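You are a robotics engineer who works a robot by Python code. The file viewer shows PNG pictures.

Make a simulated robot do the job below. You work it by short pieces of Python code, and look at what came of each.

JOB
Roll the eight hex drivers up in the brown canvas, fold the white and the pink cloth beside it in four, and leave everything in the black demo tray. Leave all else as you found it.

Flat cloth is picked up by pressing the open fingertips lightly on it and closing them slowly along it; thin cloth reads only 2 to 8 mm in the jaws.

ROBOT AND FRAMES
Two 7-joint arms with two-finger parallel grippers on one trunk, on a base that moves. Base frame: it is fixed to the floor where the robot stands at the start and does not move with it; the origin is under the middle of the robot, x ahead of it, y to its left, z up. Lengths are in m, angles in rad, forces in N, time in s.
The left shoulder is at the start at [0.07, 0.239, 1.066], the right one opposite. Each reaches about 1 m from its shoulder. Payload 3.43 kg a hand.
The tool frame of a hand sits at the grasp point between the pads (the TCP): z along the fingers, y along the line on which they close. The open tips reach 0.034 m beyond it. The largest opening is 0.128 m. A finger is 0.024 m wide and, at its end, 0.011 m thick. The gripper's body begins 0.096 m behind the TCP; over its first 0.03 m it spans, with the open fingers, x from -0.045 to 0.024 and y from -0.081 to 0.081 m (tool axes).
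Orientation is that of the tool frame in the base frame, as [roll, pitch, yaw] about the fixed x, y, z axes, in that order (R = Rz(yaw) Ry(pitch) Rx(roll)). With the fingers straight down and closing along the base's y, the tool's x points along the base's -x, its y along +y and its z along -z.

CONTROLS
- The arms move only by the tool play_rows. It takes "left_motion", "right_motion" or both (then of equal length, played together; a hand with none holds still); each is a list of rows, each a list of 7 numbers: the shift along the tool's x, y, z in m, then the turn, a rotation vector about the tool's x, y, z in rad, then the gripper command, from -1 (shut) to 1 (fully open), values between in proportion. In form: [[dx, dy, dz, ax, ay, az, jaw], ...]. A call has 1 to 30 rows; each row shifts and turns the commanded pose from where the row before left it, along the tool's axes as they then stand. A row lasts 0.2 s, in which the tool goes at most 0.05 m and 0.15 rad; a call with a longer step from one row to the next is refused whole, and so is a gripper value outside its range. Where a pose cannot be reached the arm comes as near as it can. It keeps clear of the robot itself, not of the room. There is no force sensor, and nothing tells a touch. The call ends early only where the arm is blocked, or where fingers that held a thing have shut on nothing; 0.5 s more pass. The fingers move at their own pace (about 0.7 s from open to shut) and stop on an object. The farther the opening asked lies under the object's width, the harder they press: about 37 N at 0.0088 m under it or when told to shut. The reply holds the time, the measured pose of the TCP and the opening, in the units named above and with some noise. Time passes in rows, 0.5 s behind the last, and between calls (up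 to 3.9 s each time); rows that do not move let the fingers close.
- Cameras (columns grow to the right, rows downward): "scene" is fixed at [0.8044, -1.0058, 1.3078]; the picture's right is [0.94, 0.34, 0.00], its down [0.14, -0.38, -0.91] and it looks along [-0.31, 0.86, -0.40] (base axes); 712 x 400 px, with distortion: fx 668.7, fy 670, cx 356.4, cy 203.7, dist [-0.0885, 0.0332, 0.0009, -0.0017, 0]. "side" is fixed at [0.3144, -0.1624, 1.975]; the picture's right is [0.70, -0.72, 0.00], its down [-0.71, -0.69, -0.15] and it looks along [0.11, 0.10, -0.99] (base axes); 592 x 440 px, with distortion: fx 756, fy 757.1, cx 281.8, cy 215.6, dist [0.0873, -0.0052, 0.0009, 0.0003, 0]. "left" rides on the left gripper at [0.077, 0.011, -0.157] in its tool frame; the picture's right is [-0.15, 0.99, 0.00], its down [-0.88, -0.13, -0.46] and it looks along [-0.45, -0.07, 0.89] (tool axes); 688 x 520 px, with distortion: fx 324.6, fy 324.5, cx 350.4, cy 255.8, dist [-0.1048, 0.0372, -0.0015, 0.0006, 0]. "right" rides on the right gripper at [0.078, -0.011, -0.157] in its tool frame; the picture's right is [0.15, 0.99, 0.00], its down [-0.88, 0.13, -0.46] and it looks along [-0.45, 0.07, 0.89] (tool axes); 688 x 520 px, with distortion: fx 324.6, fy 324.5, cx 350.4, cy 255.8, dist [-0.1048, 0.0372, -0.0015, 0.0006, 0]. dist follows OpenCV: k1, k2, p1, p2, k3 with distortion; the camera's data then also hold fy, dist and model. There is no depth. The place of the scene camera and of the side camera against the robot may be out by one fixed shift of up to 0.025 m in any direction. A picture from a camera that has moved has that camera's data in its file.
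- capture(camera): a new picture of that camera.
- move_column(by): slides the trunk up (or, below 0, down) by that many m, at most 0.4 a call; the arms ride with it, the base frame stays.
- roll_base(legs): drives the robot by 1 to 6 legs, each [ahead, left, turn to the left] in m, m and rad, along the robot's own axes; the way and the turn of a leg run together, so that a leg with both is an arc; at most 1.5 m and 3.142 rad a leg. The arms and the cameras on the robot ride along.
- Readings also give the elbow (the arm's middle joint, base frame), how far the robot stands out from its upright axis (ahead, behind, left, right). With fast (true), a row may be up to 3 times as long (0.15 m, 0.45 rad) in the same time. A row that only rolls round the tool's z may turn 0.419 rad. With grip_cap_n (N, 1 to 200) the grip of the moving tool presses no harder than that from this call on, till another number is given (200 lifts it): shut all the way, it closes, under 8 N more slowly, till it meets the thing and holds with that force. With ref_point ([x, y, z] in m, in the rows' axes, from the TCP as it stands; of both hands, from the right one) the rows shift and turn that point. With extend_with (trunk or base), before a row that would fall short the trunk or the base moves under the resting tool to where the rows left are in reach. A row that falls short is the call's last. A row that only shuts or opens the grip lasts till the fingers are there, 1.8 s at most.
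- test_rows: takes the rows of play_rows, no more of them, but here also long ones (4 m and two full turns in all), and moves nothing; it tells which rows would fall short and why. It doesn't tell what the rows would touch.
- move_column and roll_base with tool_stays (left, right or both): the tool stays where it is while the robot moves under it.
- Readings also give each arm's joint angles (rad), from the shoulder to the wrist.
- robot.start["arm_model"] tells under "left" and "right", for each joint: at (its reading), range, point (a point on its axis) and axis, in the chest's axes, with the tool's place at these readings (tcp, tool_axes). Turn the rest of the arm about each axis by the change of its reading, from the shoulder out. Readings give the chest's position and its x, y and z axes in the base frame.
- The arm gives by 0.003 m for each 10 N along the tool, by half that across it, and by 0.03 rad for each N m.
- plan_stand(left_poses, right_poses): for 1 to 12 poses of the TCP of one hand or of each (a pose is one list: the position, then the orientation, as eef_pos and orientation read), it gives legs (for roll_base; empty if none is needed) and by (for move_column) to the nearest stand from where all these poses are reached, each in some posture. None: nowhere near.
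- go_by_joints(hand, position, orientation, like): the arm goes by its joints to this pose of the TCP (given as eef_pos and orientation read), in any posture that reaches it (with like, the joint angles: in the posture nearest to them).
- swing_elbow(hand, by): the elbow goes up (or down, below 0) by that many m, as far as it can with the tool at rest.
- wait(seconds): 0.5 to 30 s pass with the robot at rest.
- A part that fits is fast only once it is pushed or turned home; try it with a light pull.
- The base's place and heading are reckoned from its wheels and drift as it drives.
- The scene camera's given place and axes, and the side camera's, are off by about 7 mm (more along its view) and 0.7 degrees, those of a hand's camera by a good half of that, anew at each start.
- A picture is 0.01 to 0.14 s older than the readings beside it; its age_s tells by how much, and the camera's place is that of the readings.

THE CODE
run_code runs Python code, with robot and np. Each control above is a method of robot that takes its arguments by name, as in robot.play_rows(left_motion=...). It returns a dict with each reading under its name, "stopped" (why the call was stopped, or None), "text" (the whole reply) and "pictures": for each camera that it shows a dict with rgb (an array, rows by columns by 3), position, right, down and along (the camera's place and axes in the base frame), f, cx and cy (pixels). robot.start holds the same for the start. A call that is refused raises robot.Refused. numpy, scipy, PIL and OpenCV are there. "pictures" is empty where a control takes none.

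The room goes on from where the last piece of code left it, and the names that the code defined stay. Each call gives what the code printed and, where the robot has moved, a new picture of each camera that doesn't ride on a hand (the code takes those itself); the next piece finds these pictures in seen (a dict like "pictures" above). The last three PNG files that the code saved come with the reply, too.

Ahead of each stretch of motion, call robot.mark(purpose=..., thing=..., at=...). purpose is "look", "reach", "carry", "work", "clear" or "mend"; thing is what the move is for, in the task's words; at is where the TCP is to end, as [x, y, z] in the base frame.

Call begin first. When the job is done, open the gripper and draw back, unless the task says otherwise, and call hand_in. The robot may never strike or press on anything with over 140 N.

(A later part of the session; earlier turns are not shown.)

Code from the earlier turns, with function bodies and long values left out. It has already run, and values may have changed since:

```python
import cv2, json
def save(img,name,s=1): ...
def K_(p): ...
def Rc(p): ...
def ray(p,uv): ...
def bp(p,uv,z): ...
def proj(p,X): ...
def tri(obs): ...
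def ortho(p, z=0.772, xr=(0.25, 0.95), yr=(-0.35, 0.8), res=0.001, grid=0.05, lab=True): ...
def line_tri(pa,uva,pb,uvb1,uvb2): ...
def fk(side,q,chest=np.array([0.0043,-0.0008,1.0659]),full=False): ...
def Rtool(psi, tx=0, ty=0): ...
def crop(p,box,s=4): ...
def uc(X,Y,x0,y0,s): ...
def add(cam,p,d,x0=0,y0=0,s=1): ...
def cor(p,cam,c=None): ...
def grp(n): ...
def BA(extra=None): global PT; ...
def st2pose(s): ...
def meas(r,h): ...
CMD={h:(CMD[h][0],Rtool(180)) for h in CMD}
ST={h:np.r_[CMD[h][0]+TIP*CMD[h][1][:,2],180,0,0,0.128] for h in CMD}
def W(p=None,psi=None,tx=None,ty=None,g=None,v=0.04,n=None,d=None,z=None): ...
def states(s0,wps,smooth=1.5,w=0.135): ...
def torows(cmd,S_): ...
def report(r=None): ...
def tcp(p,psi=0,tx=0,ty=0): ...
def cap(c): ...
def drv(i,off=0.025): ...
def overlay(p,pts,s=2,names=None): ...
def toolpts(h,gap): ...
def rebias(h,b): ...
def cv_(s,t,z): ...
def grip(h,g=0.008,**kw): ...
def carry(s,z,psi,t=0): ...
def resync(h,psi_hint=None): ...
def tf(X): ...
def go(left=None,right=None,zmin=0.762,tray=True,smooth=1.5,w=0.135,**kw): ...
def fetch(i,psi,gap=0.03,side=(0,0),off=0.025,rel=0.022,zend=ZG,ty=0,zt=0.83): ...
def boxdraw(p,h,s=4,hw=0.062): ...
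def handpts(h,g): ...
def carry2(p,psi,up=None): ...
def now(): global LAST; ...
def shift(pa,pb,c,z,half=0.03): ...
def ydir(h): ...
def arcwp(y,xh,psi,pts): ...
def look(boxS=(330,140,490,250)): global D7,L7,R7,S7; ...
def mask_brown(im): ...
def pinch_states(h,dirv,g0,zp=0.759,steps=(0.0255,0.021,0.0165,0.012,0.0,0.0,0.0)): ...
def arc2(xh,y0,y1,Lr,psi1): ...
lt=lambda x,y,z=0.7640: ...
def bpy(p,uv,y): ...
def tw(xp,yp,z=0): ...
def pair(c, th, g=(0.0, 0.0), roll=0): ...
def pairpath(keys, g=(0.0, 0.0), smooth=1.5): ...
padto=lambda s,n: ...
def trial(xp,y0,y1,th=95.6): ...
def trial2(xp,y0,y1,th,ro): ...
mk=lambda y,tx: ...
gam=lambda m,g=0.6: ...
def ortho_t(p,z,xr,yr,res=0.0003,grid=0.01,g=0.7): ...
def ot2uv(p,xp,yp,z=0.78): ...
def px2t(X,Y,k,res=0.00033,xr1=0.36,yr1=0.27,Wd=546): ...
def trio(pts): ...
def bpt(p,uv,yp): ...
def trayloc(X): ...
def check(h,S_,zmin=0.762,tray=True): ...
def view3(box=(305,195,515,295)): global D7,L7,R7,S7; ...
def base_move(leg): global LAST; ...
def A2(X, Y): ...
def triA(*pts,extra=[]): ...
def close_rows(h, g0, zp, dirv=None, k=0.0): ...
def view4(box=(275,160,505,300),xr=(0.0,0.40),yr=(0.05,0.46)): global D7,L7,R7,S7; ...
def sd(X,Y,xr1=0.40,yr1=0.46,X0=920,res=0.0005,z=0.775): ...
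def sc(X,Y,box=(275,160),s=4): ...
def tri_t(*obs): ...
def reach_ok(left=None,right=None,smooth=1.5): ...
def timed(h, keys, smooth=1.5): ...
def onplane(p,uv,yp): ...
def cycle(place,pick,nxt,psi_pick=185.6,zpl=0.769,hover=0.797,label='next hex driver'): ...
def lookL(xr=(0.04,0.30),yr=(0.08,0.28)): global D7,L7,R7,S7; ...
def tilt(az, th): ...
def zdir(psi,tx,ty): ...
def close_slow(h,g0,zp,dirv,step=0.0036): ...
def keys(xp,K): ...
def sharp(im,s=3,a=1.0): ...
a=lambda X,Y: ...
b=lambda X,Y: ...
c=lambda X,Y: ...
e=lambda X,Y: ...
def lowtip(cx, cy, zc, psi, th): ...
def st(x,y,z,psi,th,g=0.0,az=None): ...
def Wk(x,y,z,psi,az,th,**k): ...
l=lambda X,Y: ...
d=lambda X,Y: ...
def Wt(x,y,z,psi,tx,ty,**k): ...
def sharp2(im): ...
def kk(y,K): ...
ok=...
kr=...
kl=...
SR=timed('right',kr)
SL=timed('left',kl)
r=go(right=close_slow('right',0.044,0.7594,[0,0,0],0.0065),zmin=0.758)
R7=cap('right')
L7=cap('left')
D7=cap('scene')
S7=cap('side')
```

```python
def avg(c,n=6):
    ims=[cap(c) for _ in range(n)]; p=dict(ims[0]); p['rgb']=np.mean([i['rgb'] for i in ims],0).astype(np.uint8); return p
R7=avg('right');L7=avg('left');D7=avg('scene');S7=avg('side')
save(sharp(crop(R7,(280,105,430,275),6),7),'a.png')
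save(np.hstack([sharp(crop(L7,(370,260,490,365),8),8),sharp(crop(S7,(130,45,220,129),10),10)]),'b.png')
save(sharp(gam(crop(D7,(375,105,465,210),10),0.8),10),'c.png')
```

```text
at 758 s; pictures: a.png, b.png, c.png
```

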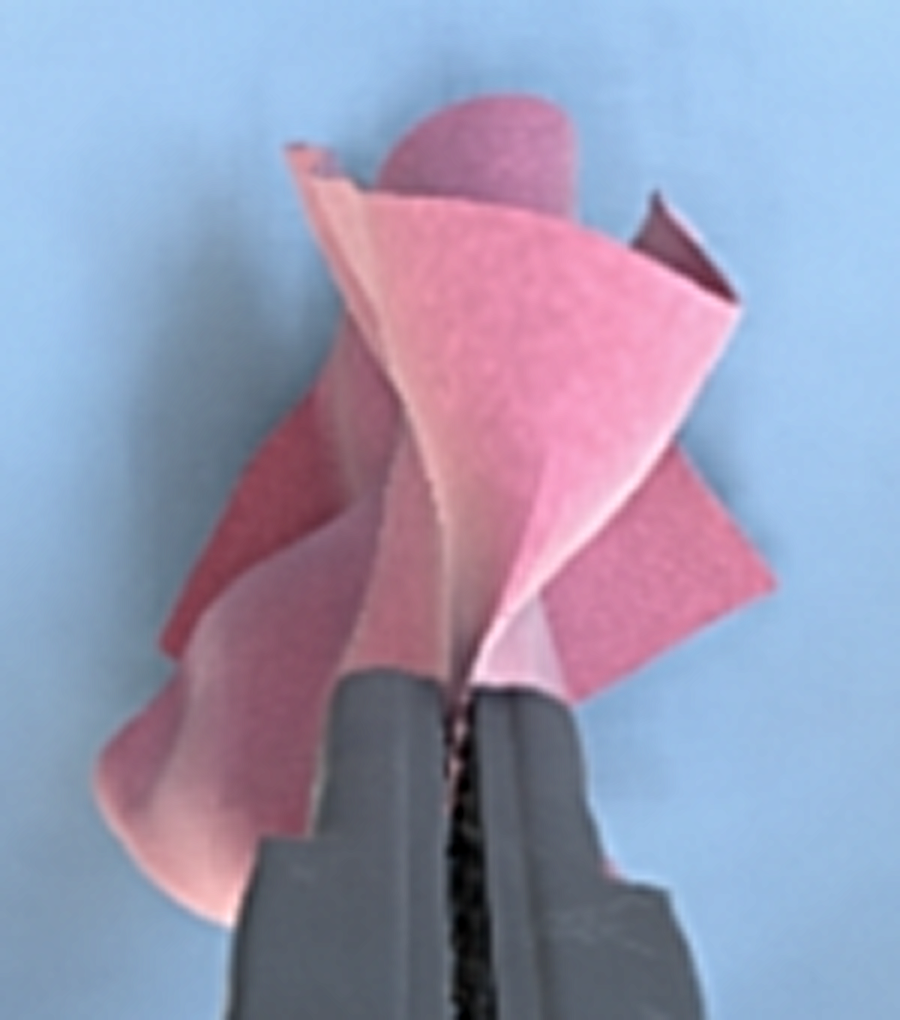

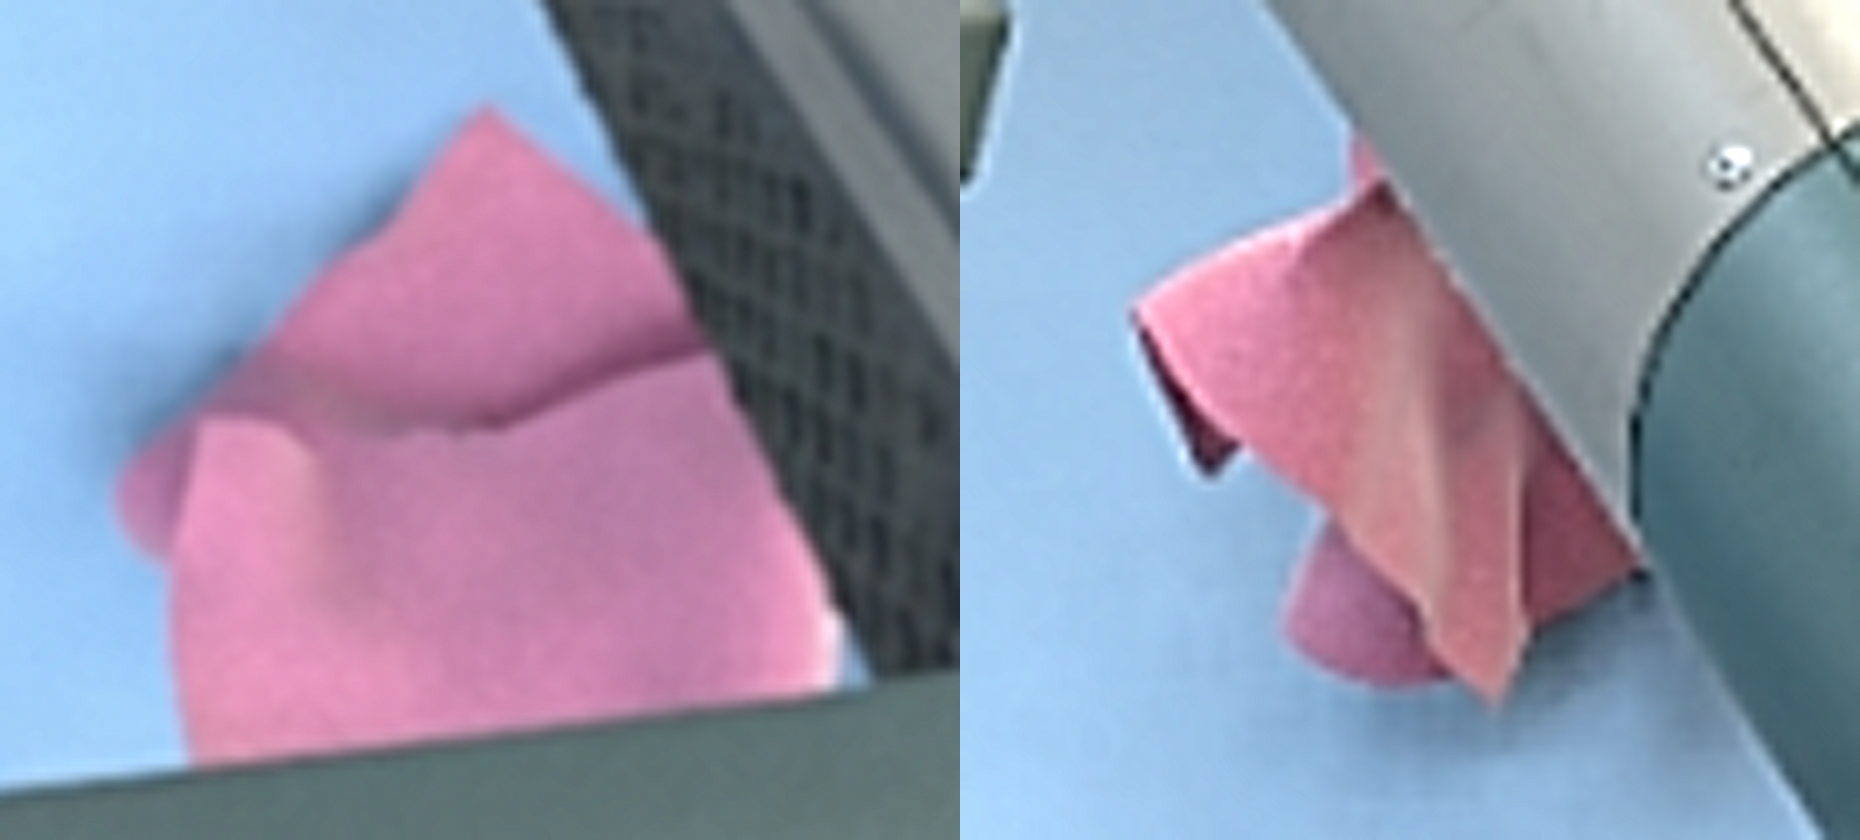

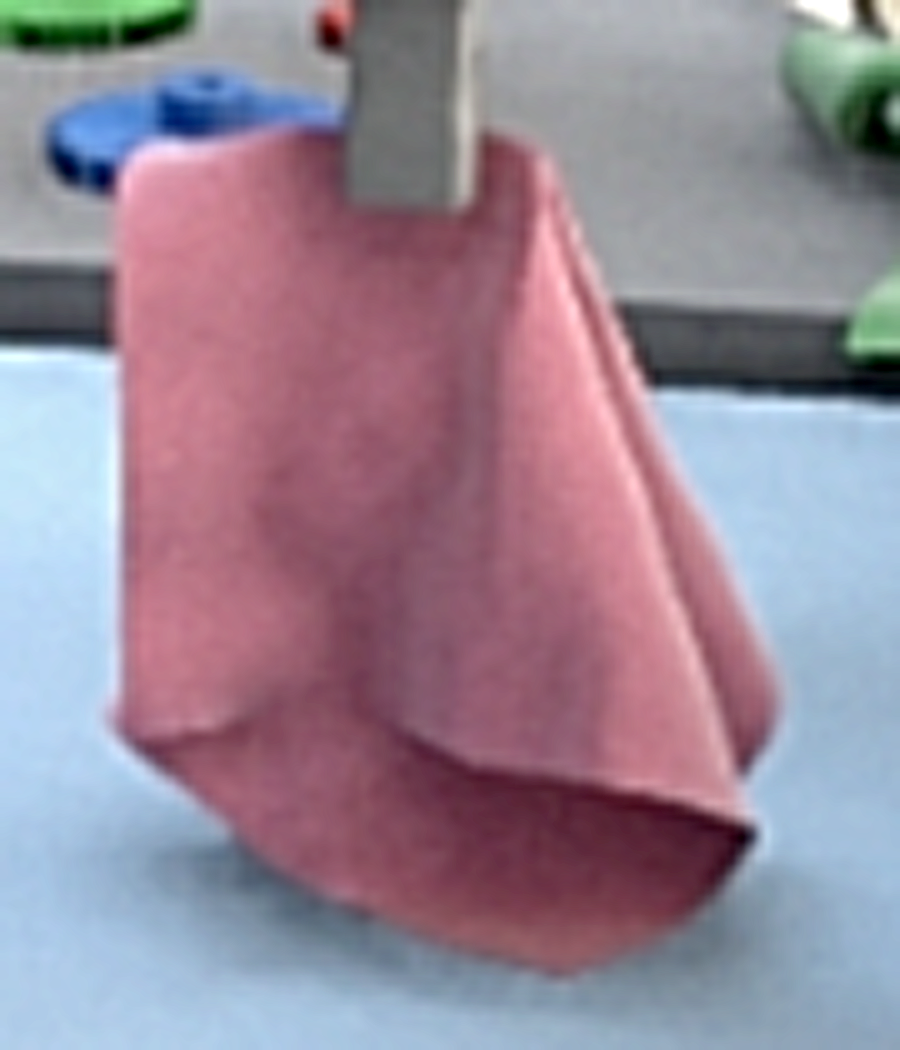

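```python
wr=[Wt(0.26,0.4575,0.892,185.6,0,-6,v=0.025),Wt(0.325,0.4575,0.85,185.6,0,-14,v=0.022),Wt(0.365,0.4575,0.80,185.6,0,-20,v=0.02)]
S_=states(ST['right'],wr); print(check('right',S_),reach_ok(right=wr))
robot.mark(purpose='mend',thing='pink cloth',at=tcp(S_[-1,:3],*S_[-1,3:6]))
go(right=wr)
R7=cap('right');L7=cap('left');D7=cap('scene');S7=cap('side')
save(np.hstack([gam(R7['rgb'],1.0),gam(L7['rgb'],1.0)]),'a.png',1.35)
save(gam(crop(D7,(380,120,550,230),7),0.8),'b.png')
save(np.hstack([ortho_t(p,0.763,(0.10,0.42),(0.30,0.62),0.0005,0.02,1.1) for p in(S7,R7,L7)]),'c.png')
```

```text
[] True
12 rows
left tip [0.4004 0.4388 0.9813] err mm [ 0.4 -0.6  1.3] rot mrad [3. 1. 1.] gap 0.0987 q [1.911, 0.885, -1.449, 2.094, 1.951, -1.791, -0.216]
right tip [0.6862 0.2333 0.8005] err mm [-0.2 -0.4  0.6] rot mrad [ 1.  0. -2.] gap 0.0017 q [1.738, 0.073, -1.895, 1.25, -1.649, 1.197, -2.005]
t 761.9 chest [-0.0733, 0.1852, 1.0667] stopped None
at 762 s; pictures: scene, side, a.png, b.png, c.png
```

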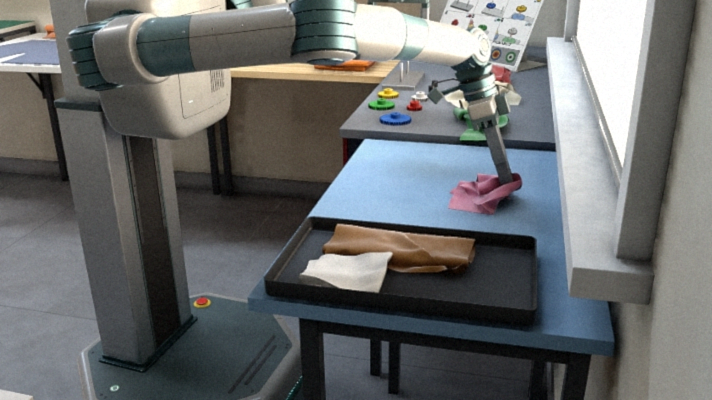

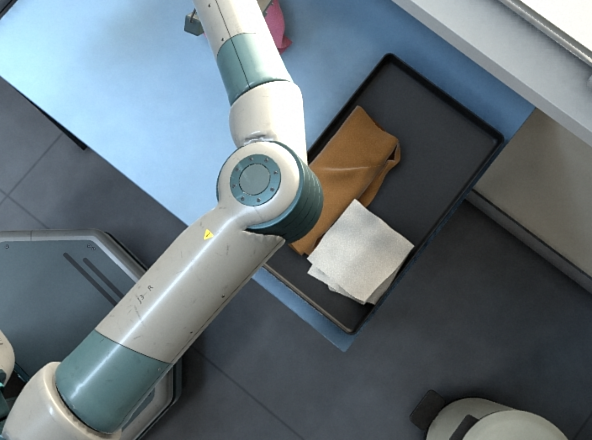

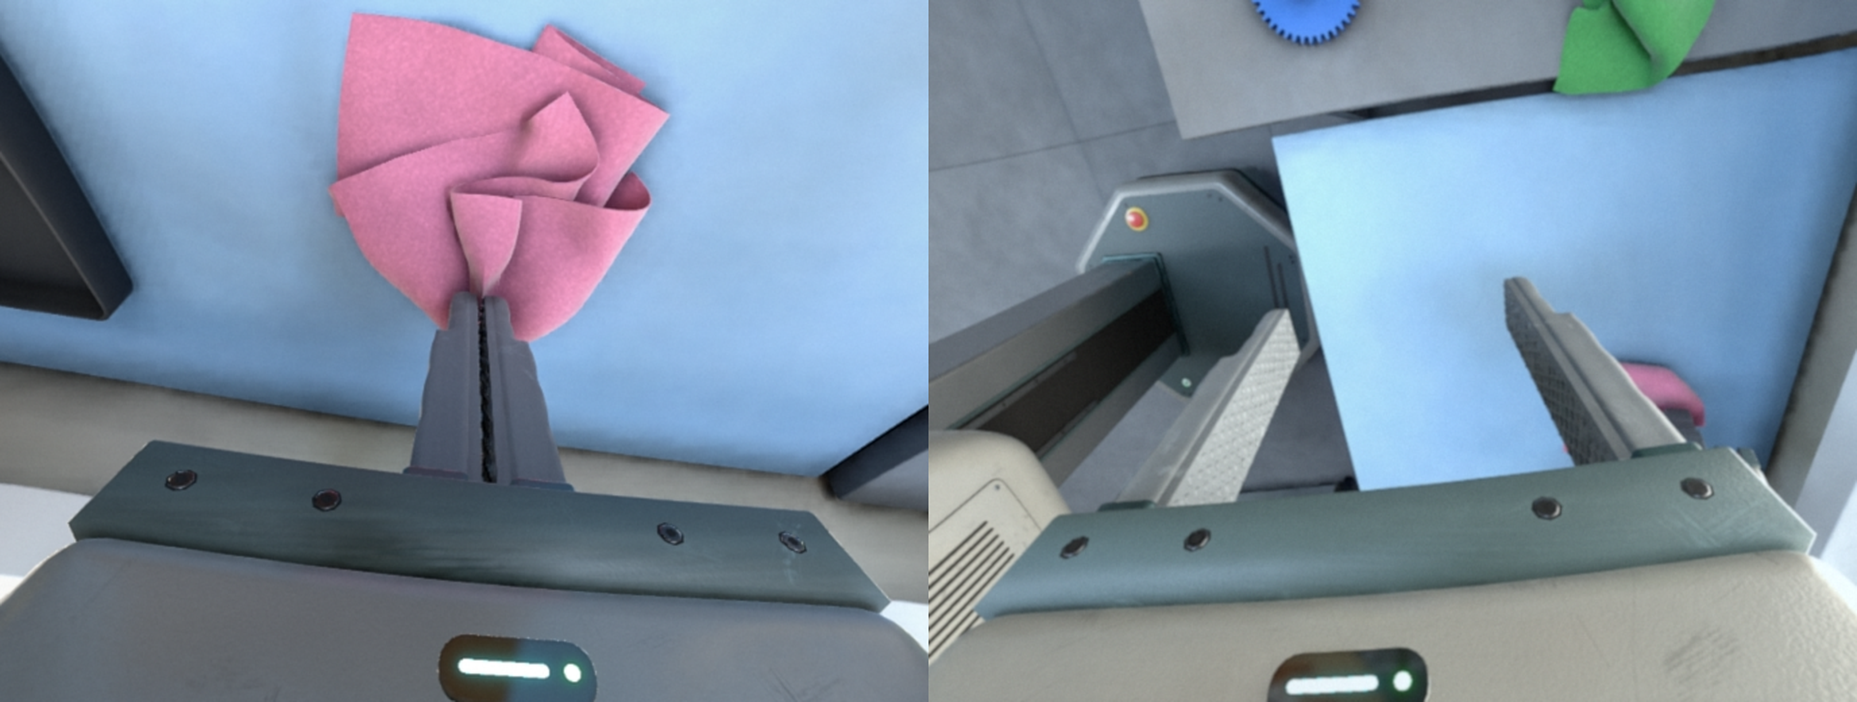

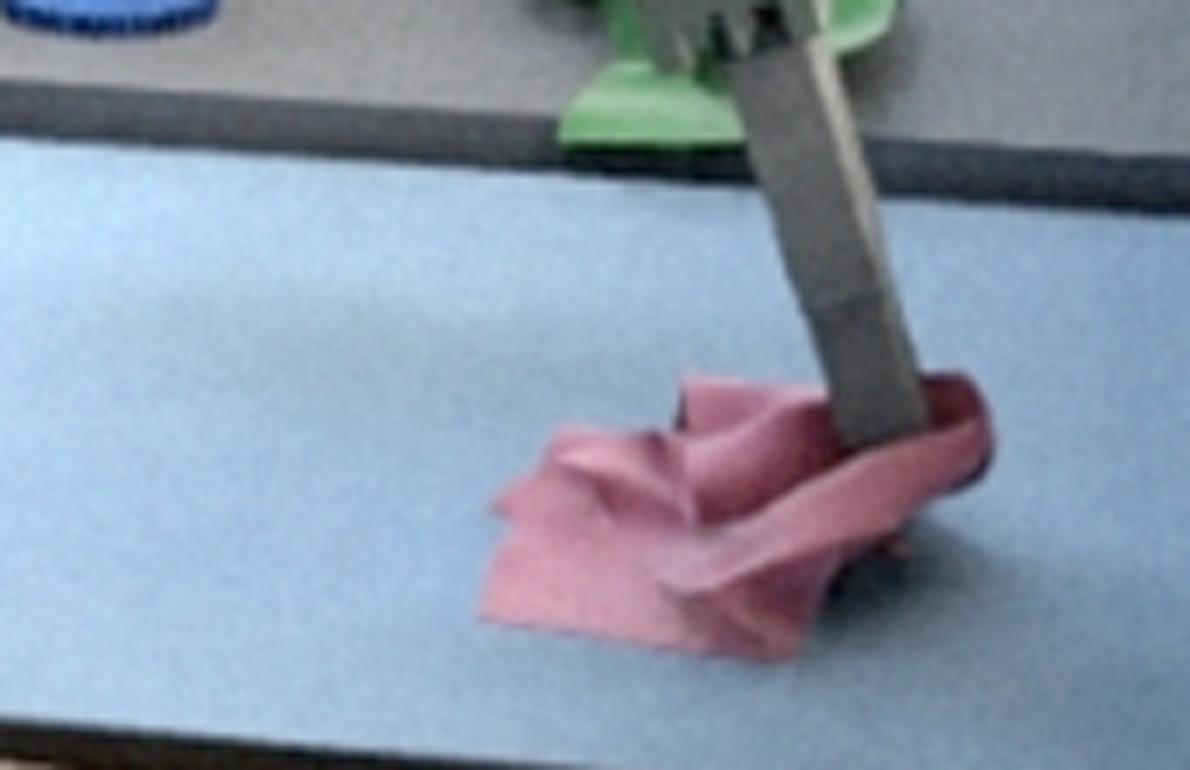

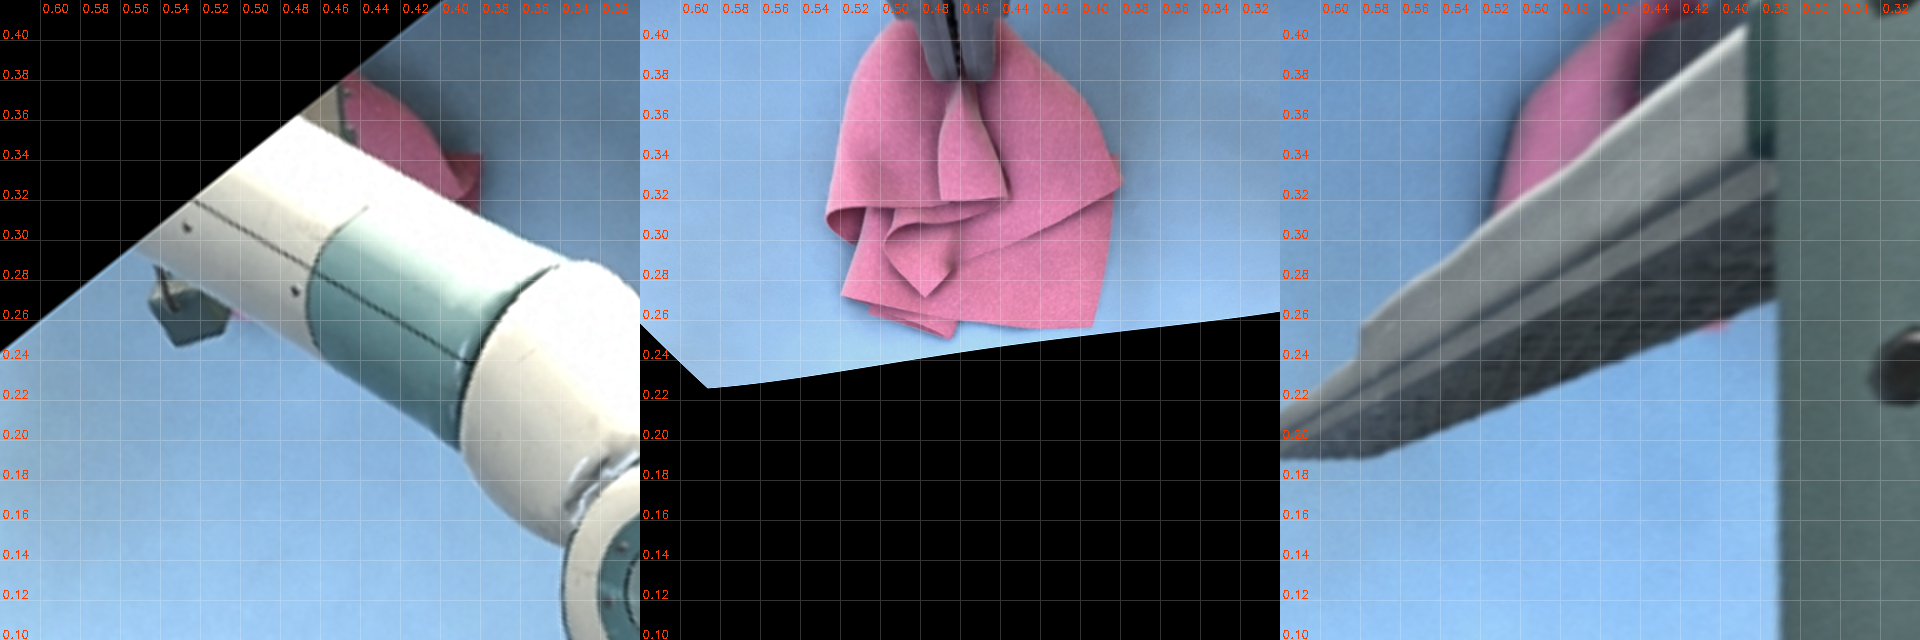

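```python
R7=avg('right');D7=avg('scene')
save(sharp(crop(R7,(230,0,510,270),4),5),'a.png')
save(sharp(gam(crop(D7,(440,160,530,220),14),0.8),14),'b.png')
```

```text
at 762 s; pictures: a.png, b.png
```

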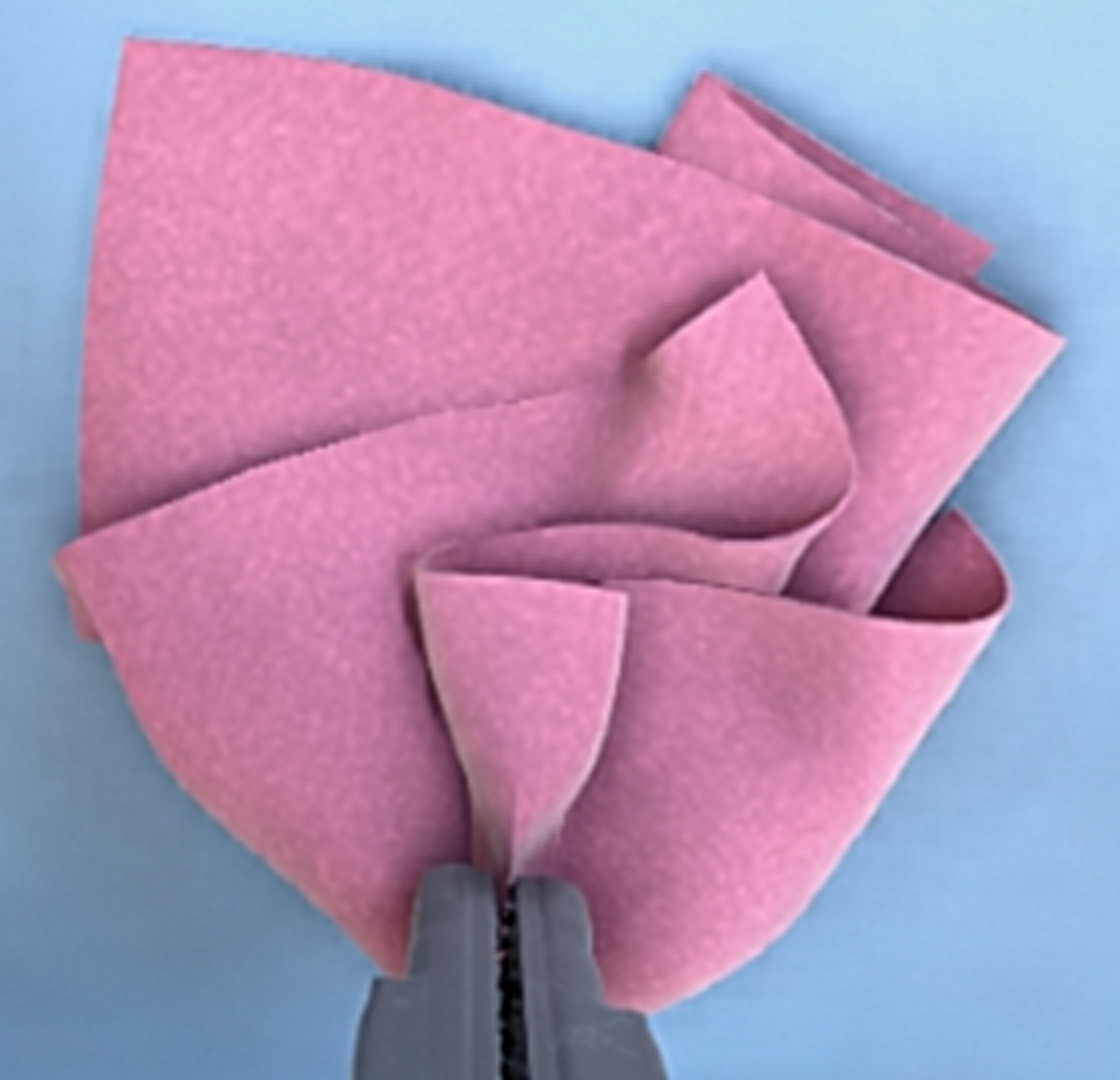

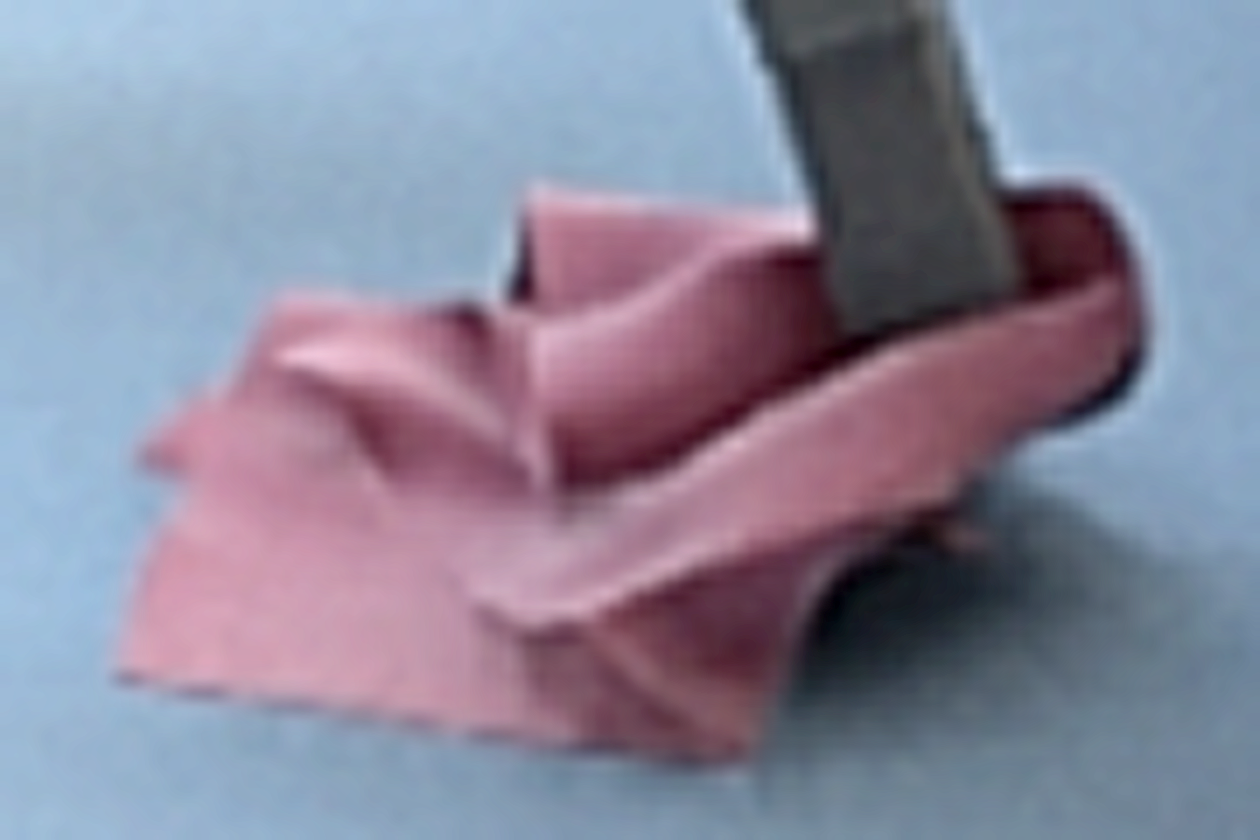

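```python
r=lambda X,Y:(R7,uc(X,Y,230,0,4)); d=lambda X,Y:(D7,uc(X,Y,440,160,14))
print('A',tri_t(r(125,38),d(112,682)))
print('B',tri_t(r(765,268),d(275,360)))
print('Zfold top',tri_t(r(1065,340),d(280,295)))
print('Zfold low',tri_t(r(705,72),d(138,460)))
print('edge base',tri_t(r(640,365),d(350,405)),tri_t(r(590,390),d(385,490)))
print('bulge',tri_t(r(855,480),d(440,310)),tri_t(r(830,525),d(480,305)))
print('U',tri_t(r(80,640),d(750,762)),tri_t(r(55,555),d(580,625)))
# epipolar curves in the scene crop for points of the near edge
im=sharp(gam(crop(D7,(440,160,530,220),14),0.8),14).copy()
for k,(X,Y) in enumerate([(765,268),(810,360),(855,470),(820,530),(700,315),(640,365),(560,395)]):
    for z in np.arange(0.765,0.805,0.005):
        P_=bp(R7,r(X,Y)[1],z); q=(proj(D7,P_)-[440,160]+.5)*14
        cv2.circle(im,(int(q[0]),int(q[1])),3 if round(z*1000)%10 else 5,[(255,0,0),(0,160,0),(0,0,255),(0,0,0),(255,255,0),(0,255,255),(255,255,255)][k],-1)
save(im,'a.png')
```

```text
A (array([0.2567, 0.3926, 0.7582]), [(np.float64(-0.3), np.float64(-2.0)), (np.float64(0.4), np.float64(-0.0))])
B (array([0.269 , 0.4766, 0.7737]), [(np.float64(-0.1), np.float64(1.6)), (np.float64(-0.3), np.float64(0.1))])
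Zfold top (array([0.2689, 0.517 , 0.7689]), [(np.float64(0.5), np.float64(-4.5)), (np.float64(1.0), np.float64(-0.3))])
Zfold low (array([0.2512, 0.4652, 0.7611]), [(np.float64(-0.0), np.float64(0.7)), (np.float64(-0.1), np.float64(0.0))])
edge base (array([0.2822, 0.4636, 0.7733]), [(np.float64(-0.0), np.float64(-0.7)), (np.float64(0.2), np.float64(-0.1))]) (array([0.2891, 0.458 , 0.7632]), [(np.float64(-0.0), np.float64(-2.4)), (np.float64(0.6), np.float64(-0.2))])
bulge (array([0.2918, 0.4951, 0.7762]), [(np.float64(-0.0), np.float64(0.8)), (np.float64(-0.2), np.float64(0.1))]) (array([0.2977, 0.4933, 0.7782]), [(np.float64(-0.0), np.float64(0.7)), (np.float64(-0.2), np.float64(0.1))])
U (array([0.3447, 0.3806, 0.7599]), [(np.float64(-0.1), np.float64(-0.8)), (np.float64(0.2), np.float64(-0.1))]) (array([0.3204, 0.384 , 0.7765]), [(np.float64(-0.1), np.float64(-0.8)), (np.float64(0.2), np.float64(-0.1))])
at 762 s; pictures: a.png
```

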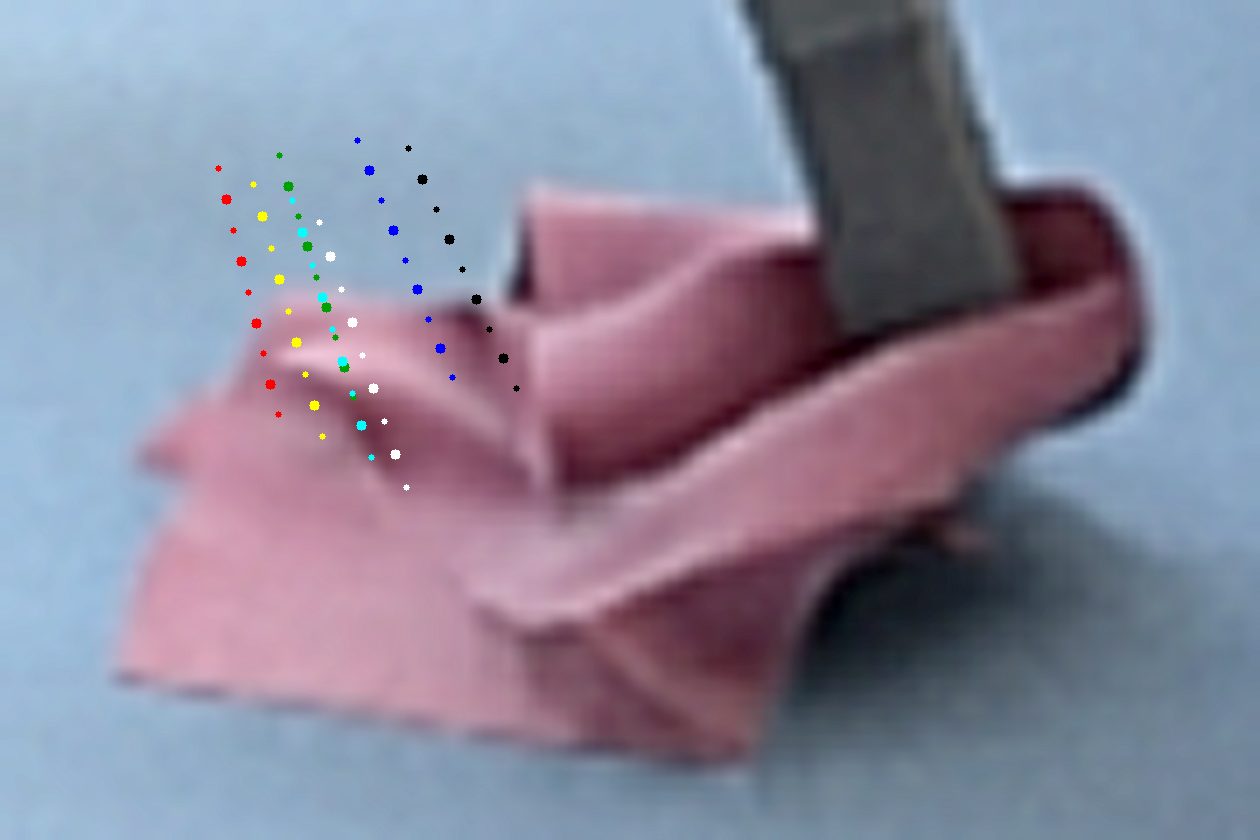

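```python
wr=[W(g=0.022,n=1.5),W(n=0.5),Wt(0.352,0.455,0.85,185.6,0,-16,n=2.5),Wt(0.30,0.43,0.85,158,0,-8,g=0.036),Wt(0.276,0.41,0.81,136.6,0,0)]
S_=states(ST['right'],wr); print(check('right',S_),reach_ok(right=wr))
robot.mark(purpose='mend',thing='pink cloth',at=tcp(tw(0.276,0.41,0.7585),136.6))
go(right=wr)
R7=cap('right');D7=cap('scene')
save(gam(R7['rgb'],1.0),'a.png',1.6)
save(sharp(gam(crop(D7,(430,150,540,225),10),0.8),10),'b.png')
save(sharp2(ortho_t(R7,0.762,(0.22,0.40),(0.35,0.55),0.00022,0.01,1.2)),'c.png')
```

```text
[] True
13 rows
left tip [0.4004 0.4389 0.9812] err mm [ 0.4 -0.5  1.2] rot mrad [ 3. -1.  1.] gap 0.0987 q [1.911, 0.885, -1.449, 2.093, 1.951, -1.792, -0.216]
right tip [0.603  0.1768 0.8105] err mm [ 0.6 -0.9  0.5] rot mrad [-3.  2.  4.] gap 0.035 q [1.763, 0.192, -1.855, 1.314, -1.325, 1.384, -1.306]
t 765.3 chest [-0.0733, 0.185, 1.0659] stopped None
at 765 s; pictures: scene, side, a.png, b.png, c.png
```

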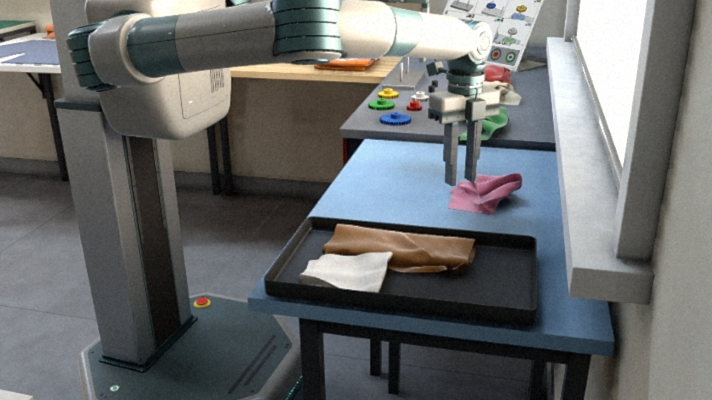

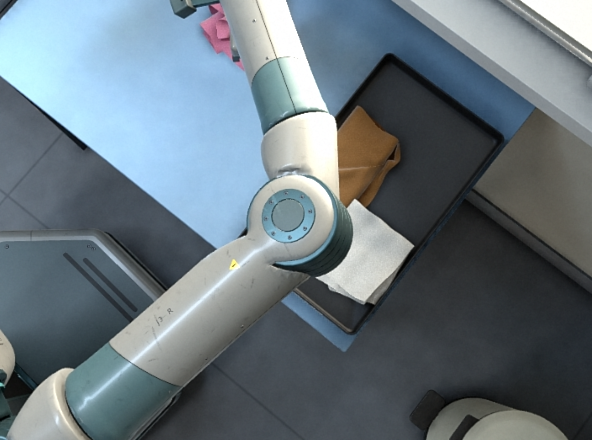

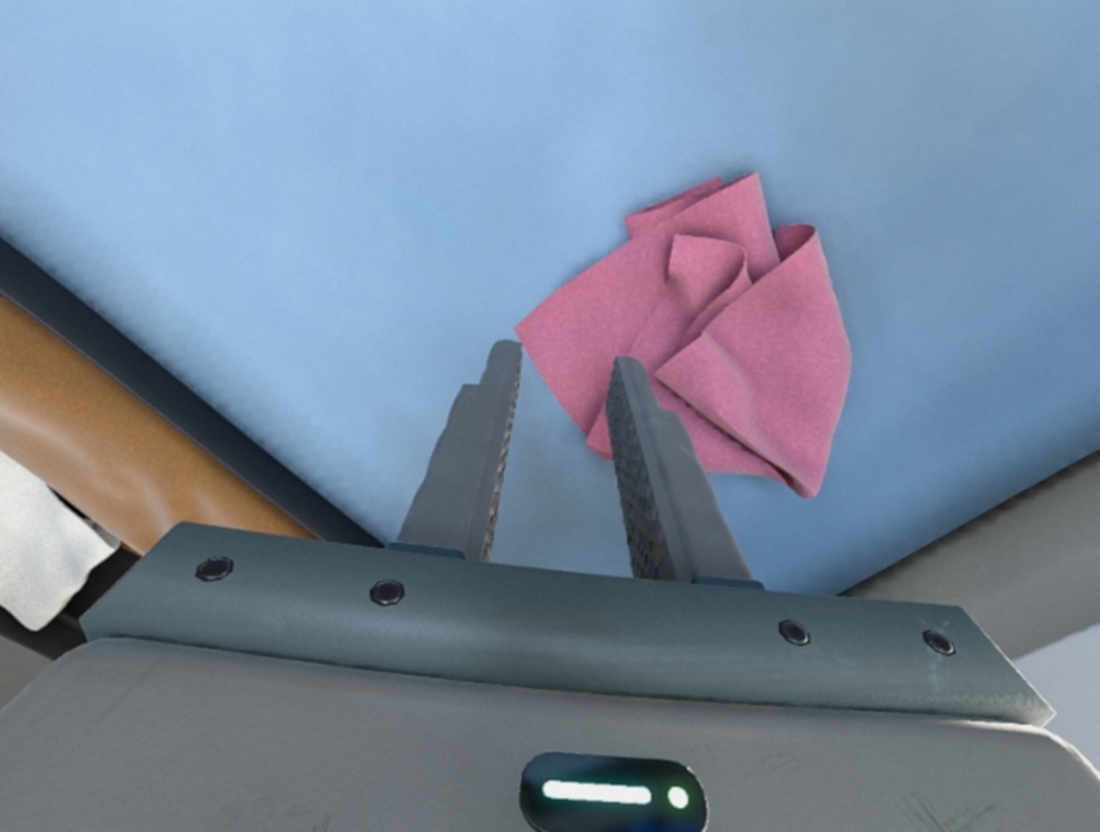

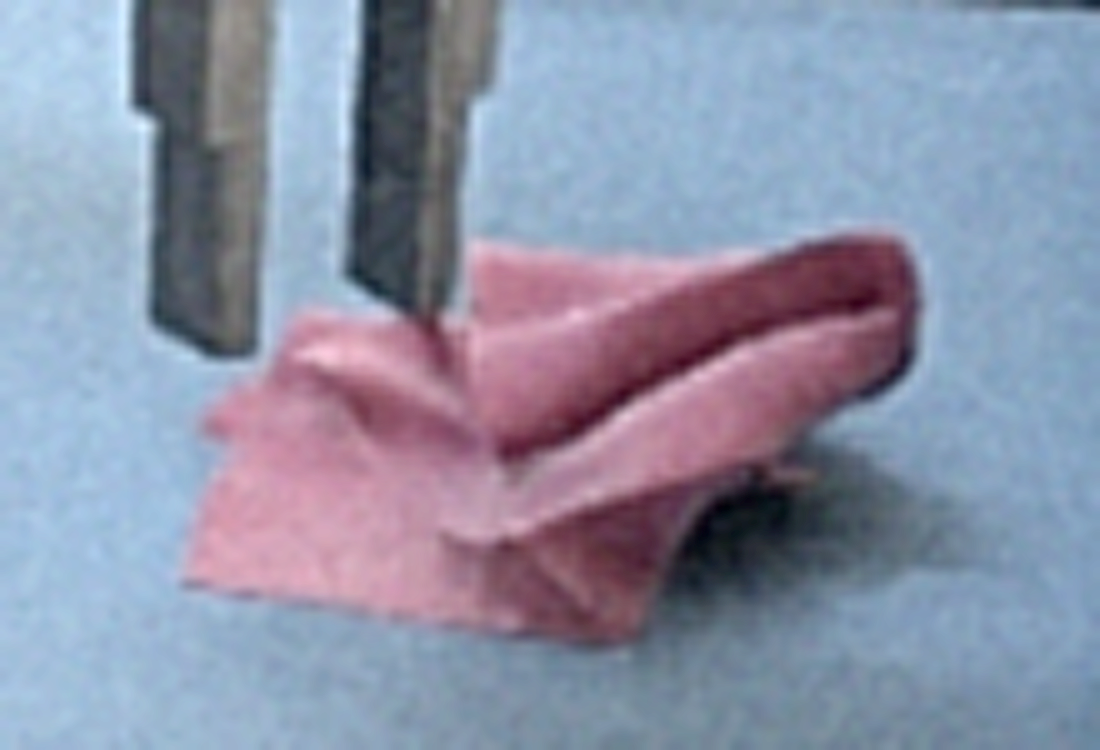

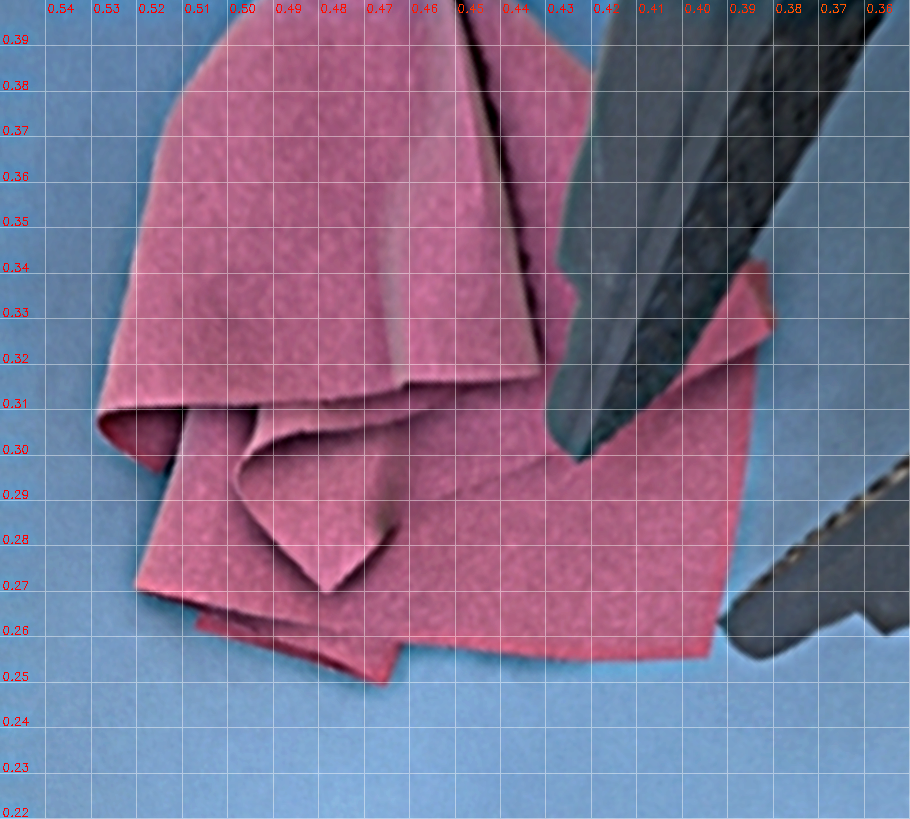

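```python
dA=np.array([0.755,0.656]); cA=np.array([0.2555,0.394])+0.0245*dA
go(right=[W(p=tw(*cA,0.768),n=2.5),W(z=0.7582,n=1.5)],zmin=0.758)
r=go(right=close_slow('right',0.036,0.7582,[0,0,0],0.005),zmin=0.758)
R7=cap('right'); save(sharp(crop(R7,(250,110,520,320),4),5),'a.png')
wr=[W(z=0.79,n=2),Wt(0.26,0.40,0.93,120,3,-3,v=0.035),Wt(0.23,0.37,1.11,95.6,12,-12,v=0.035)]
wl=[W(n=3),Wt(0.20,0.62,0.93,95.6,-60,0,g=0.06)]
print(check('right',states(ST['right'],wr),0.758),check('left',states(ST['left'],wl)),reach_ok(left=wl,right=wr))
```

```text
6 rows
left tip [0.4002 0.4387 0.9815] err mm [ 0.2 -0.7  1.5] rot mrad [ 3. -1.  1.] gap 0.0987 q [1.911, 0.885, -1.449, 2.093, 1.951, -1.792, -0.216]
right tip [0.601  0.1769 0.7613] err mm [ 0.5 -0.8  3.1] rot mrad [-1.  1.  5.] gap 0.035 q [1.696, 0.188, -1.881, 1.321, -1.379, 1.326, -1.29]
t 766.7 chest [-0.0736, 0.1849, 1.066] stopped None
7 rows
left tip [0.4003 0.4387 0.9814] err mm [ 0.3 -0.7  1.4] rot mrad [ 3. -1.  1.] gap 0.0987 q [1.911, 0.885, -1.449, 2.093, 1.951, -1.792, -0.216]
right tip [0.6009 0.177  0.7612] err mm [ 0.2 -0.8  2.4] rot mrad [ 2. -6. -5.] gap 0.002 q [1.696, 0.192, -1.881, 1.33, -1.384, 1.319, -1.274]
t 774.3 chest [-0.0738, 0.1848, 1.0659] stopped None
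[] [] True
at 774 s; pictures: scene, side, a.png
```

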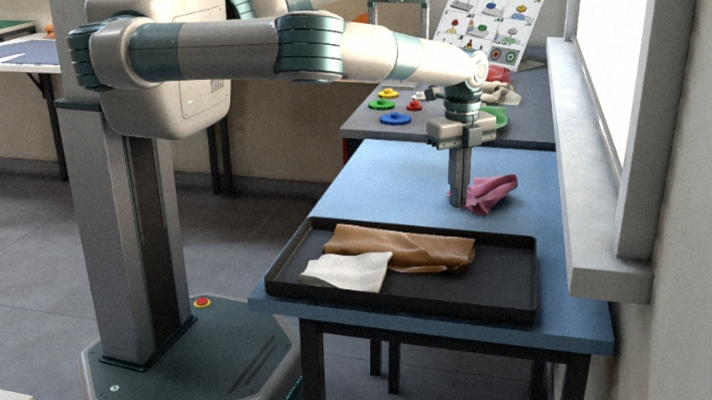

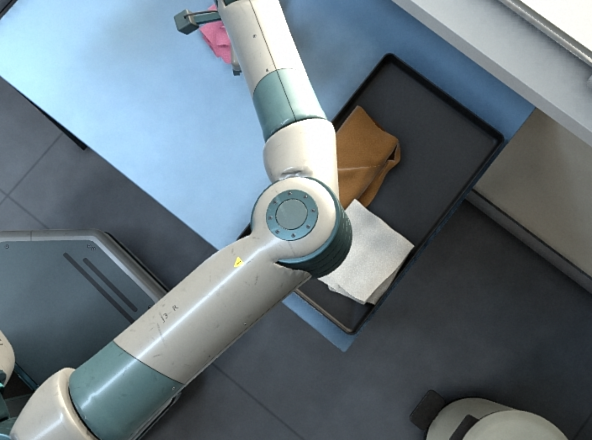

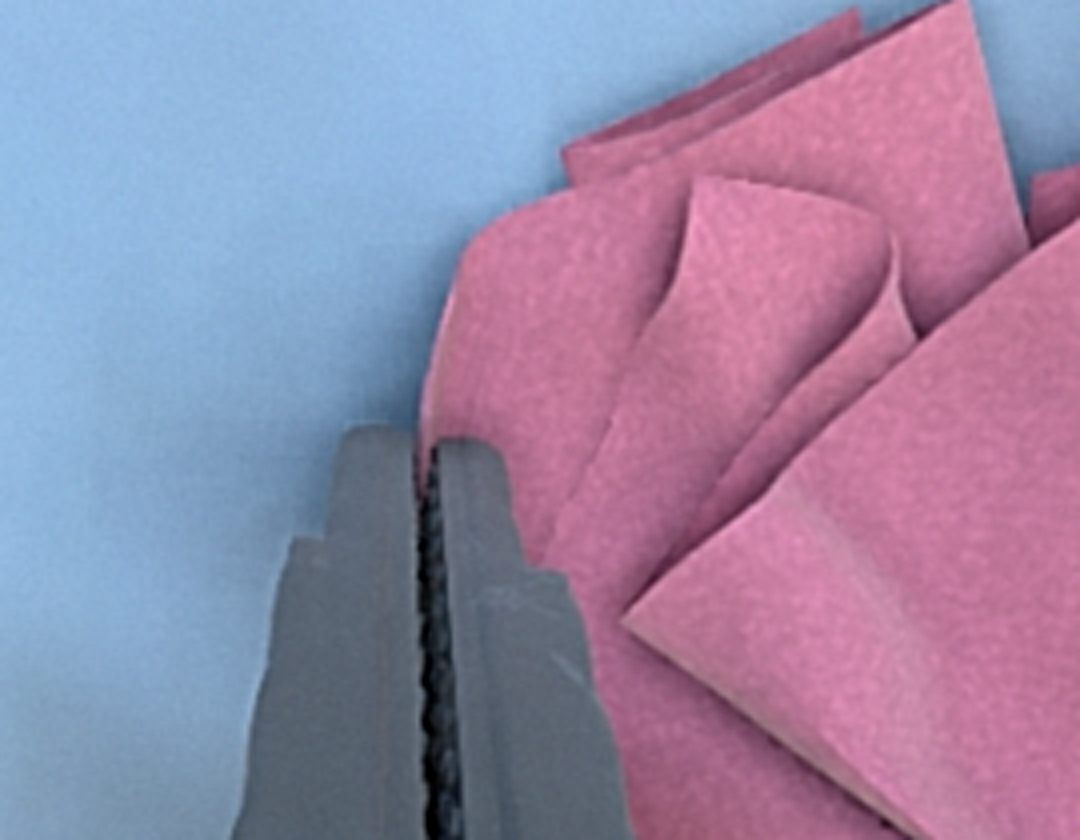

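```python
robot.mark(purpose='mend',thing='pink cloth',at=tcp(tw(0.23,0.37,1.11),95.6,12,-12))
go(left=wl,right=wr,zmin=0.758)
R7=cap('right');L7=cap('left');D7=cap('scene');S7=cap('side')
save(np.hstack([gam(R7['rgb'],1.0),gam(L7['rgb'],1.0)]),'a.png',1.35)
save(gam(crop(D7,(360,0,540,220),5),0.8),'b.png')
```

```text
13 rows
left tip [0.5064 0.3795 0.9313] err mm [0.1 0.1 1.4] rot mrad [4. 1. 1.] gap 0.0614 q [1.347, 1.072, -1.248, 1.751, 2.363, -1.107, -0.983]
right tip [0.5605 0.1321 1.1109] err mm [ 0.1 -1.4  1. ] rot mrad [0. 5. 2.] gap 0.002 q [2.192, 0.438, -1.7, 1.51, -1.107, 1.459, -0.579]
t 777.4 chest [-0.0736, 0.1848, 1.0667] stopped None
at 779 s; pictures: scene, side, a.png, b.png
```

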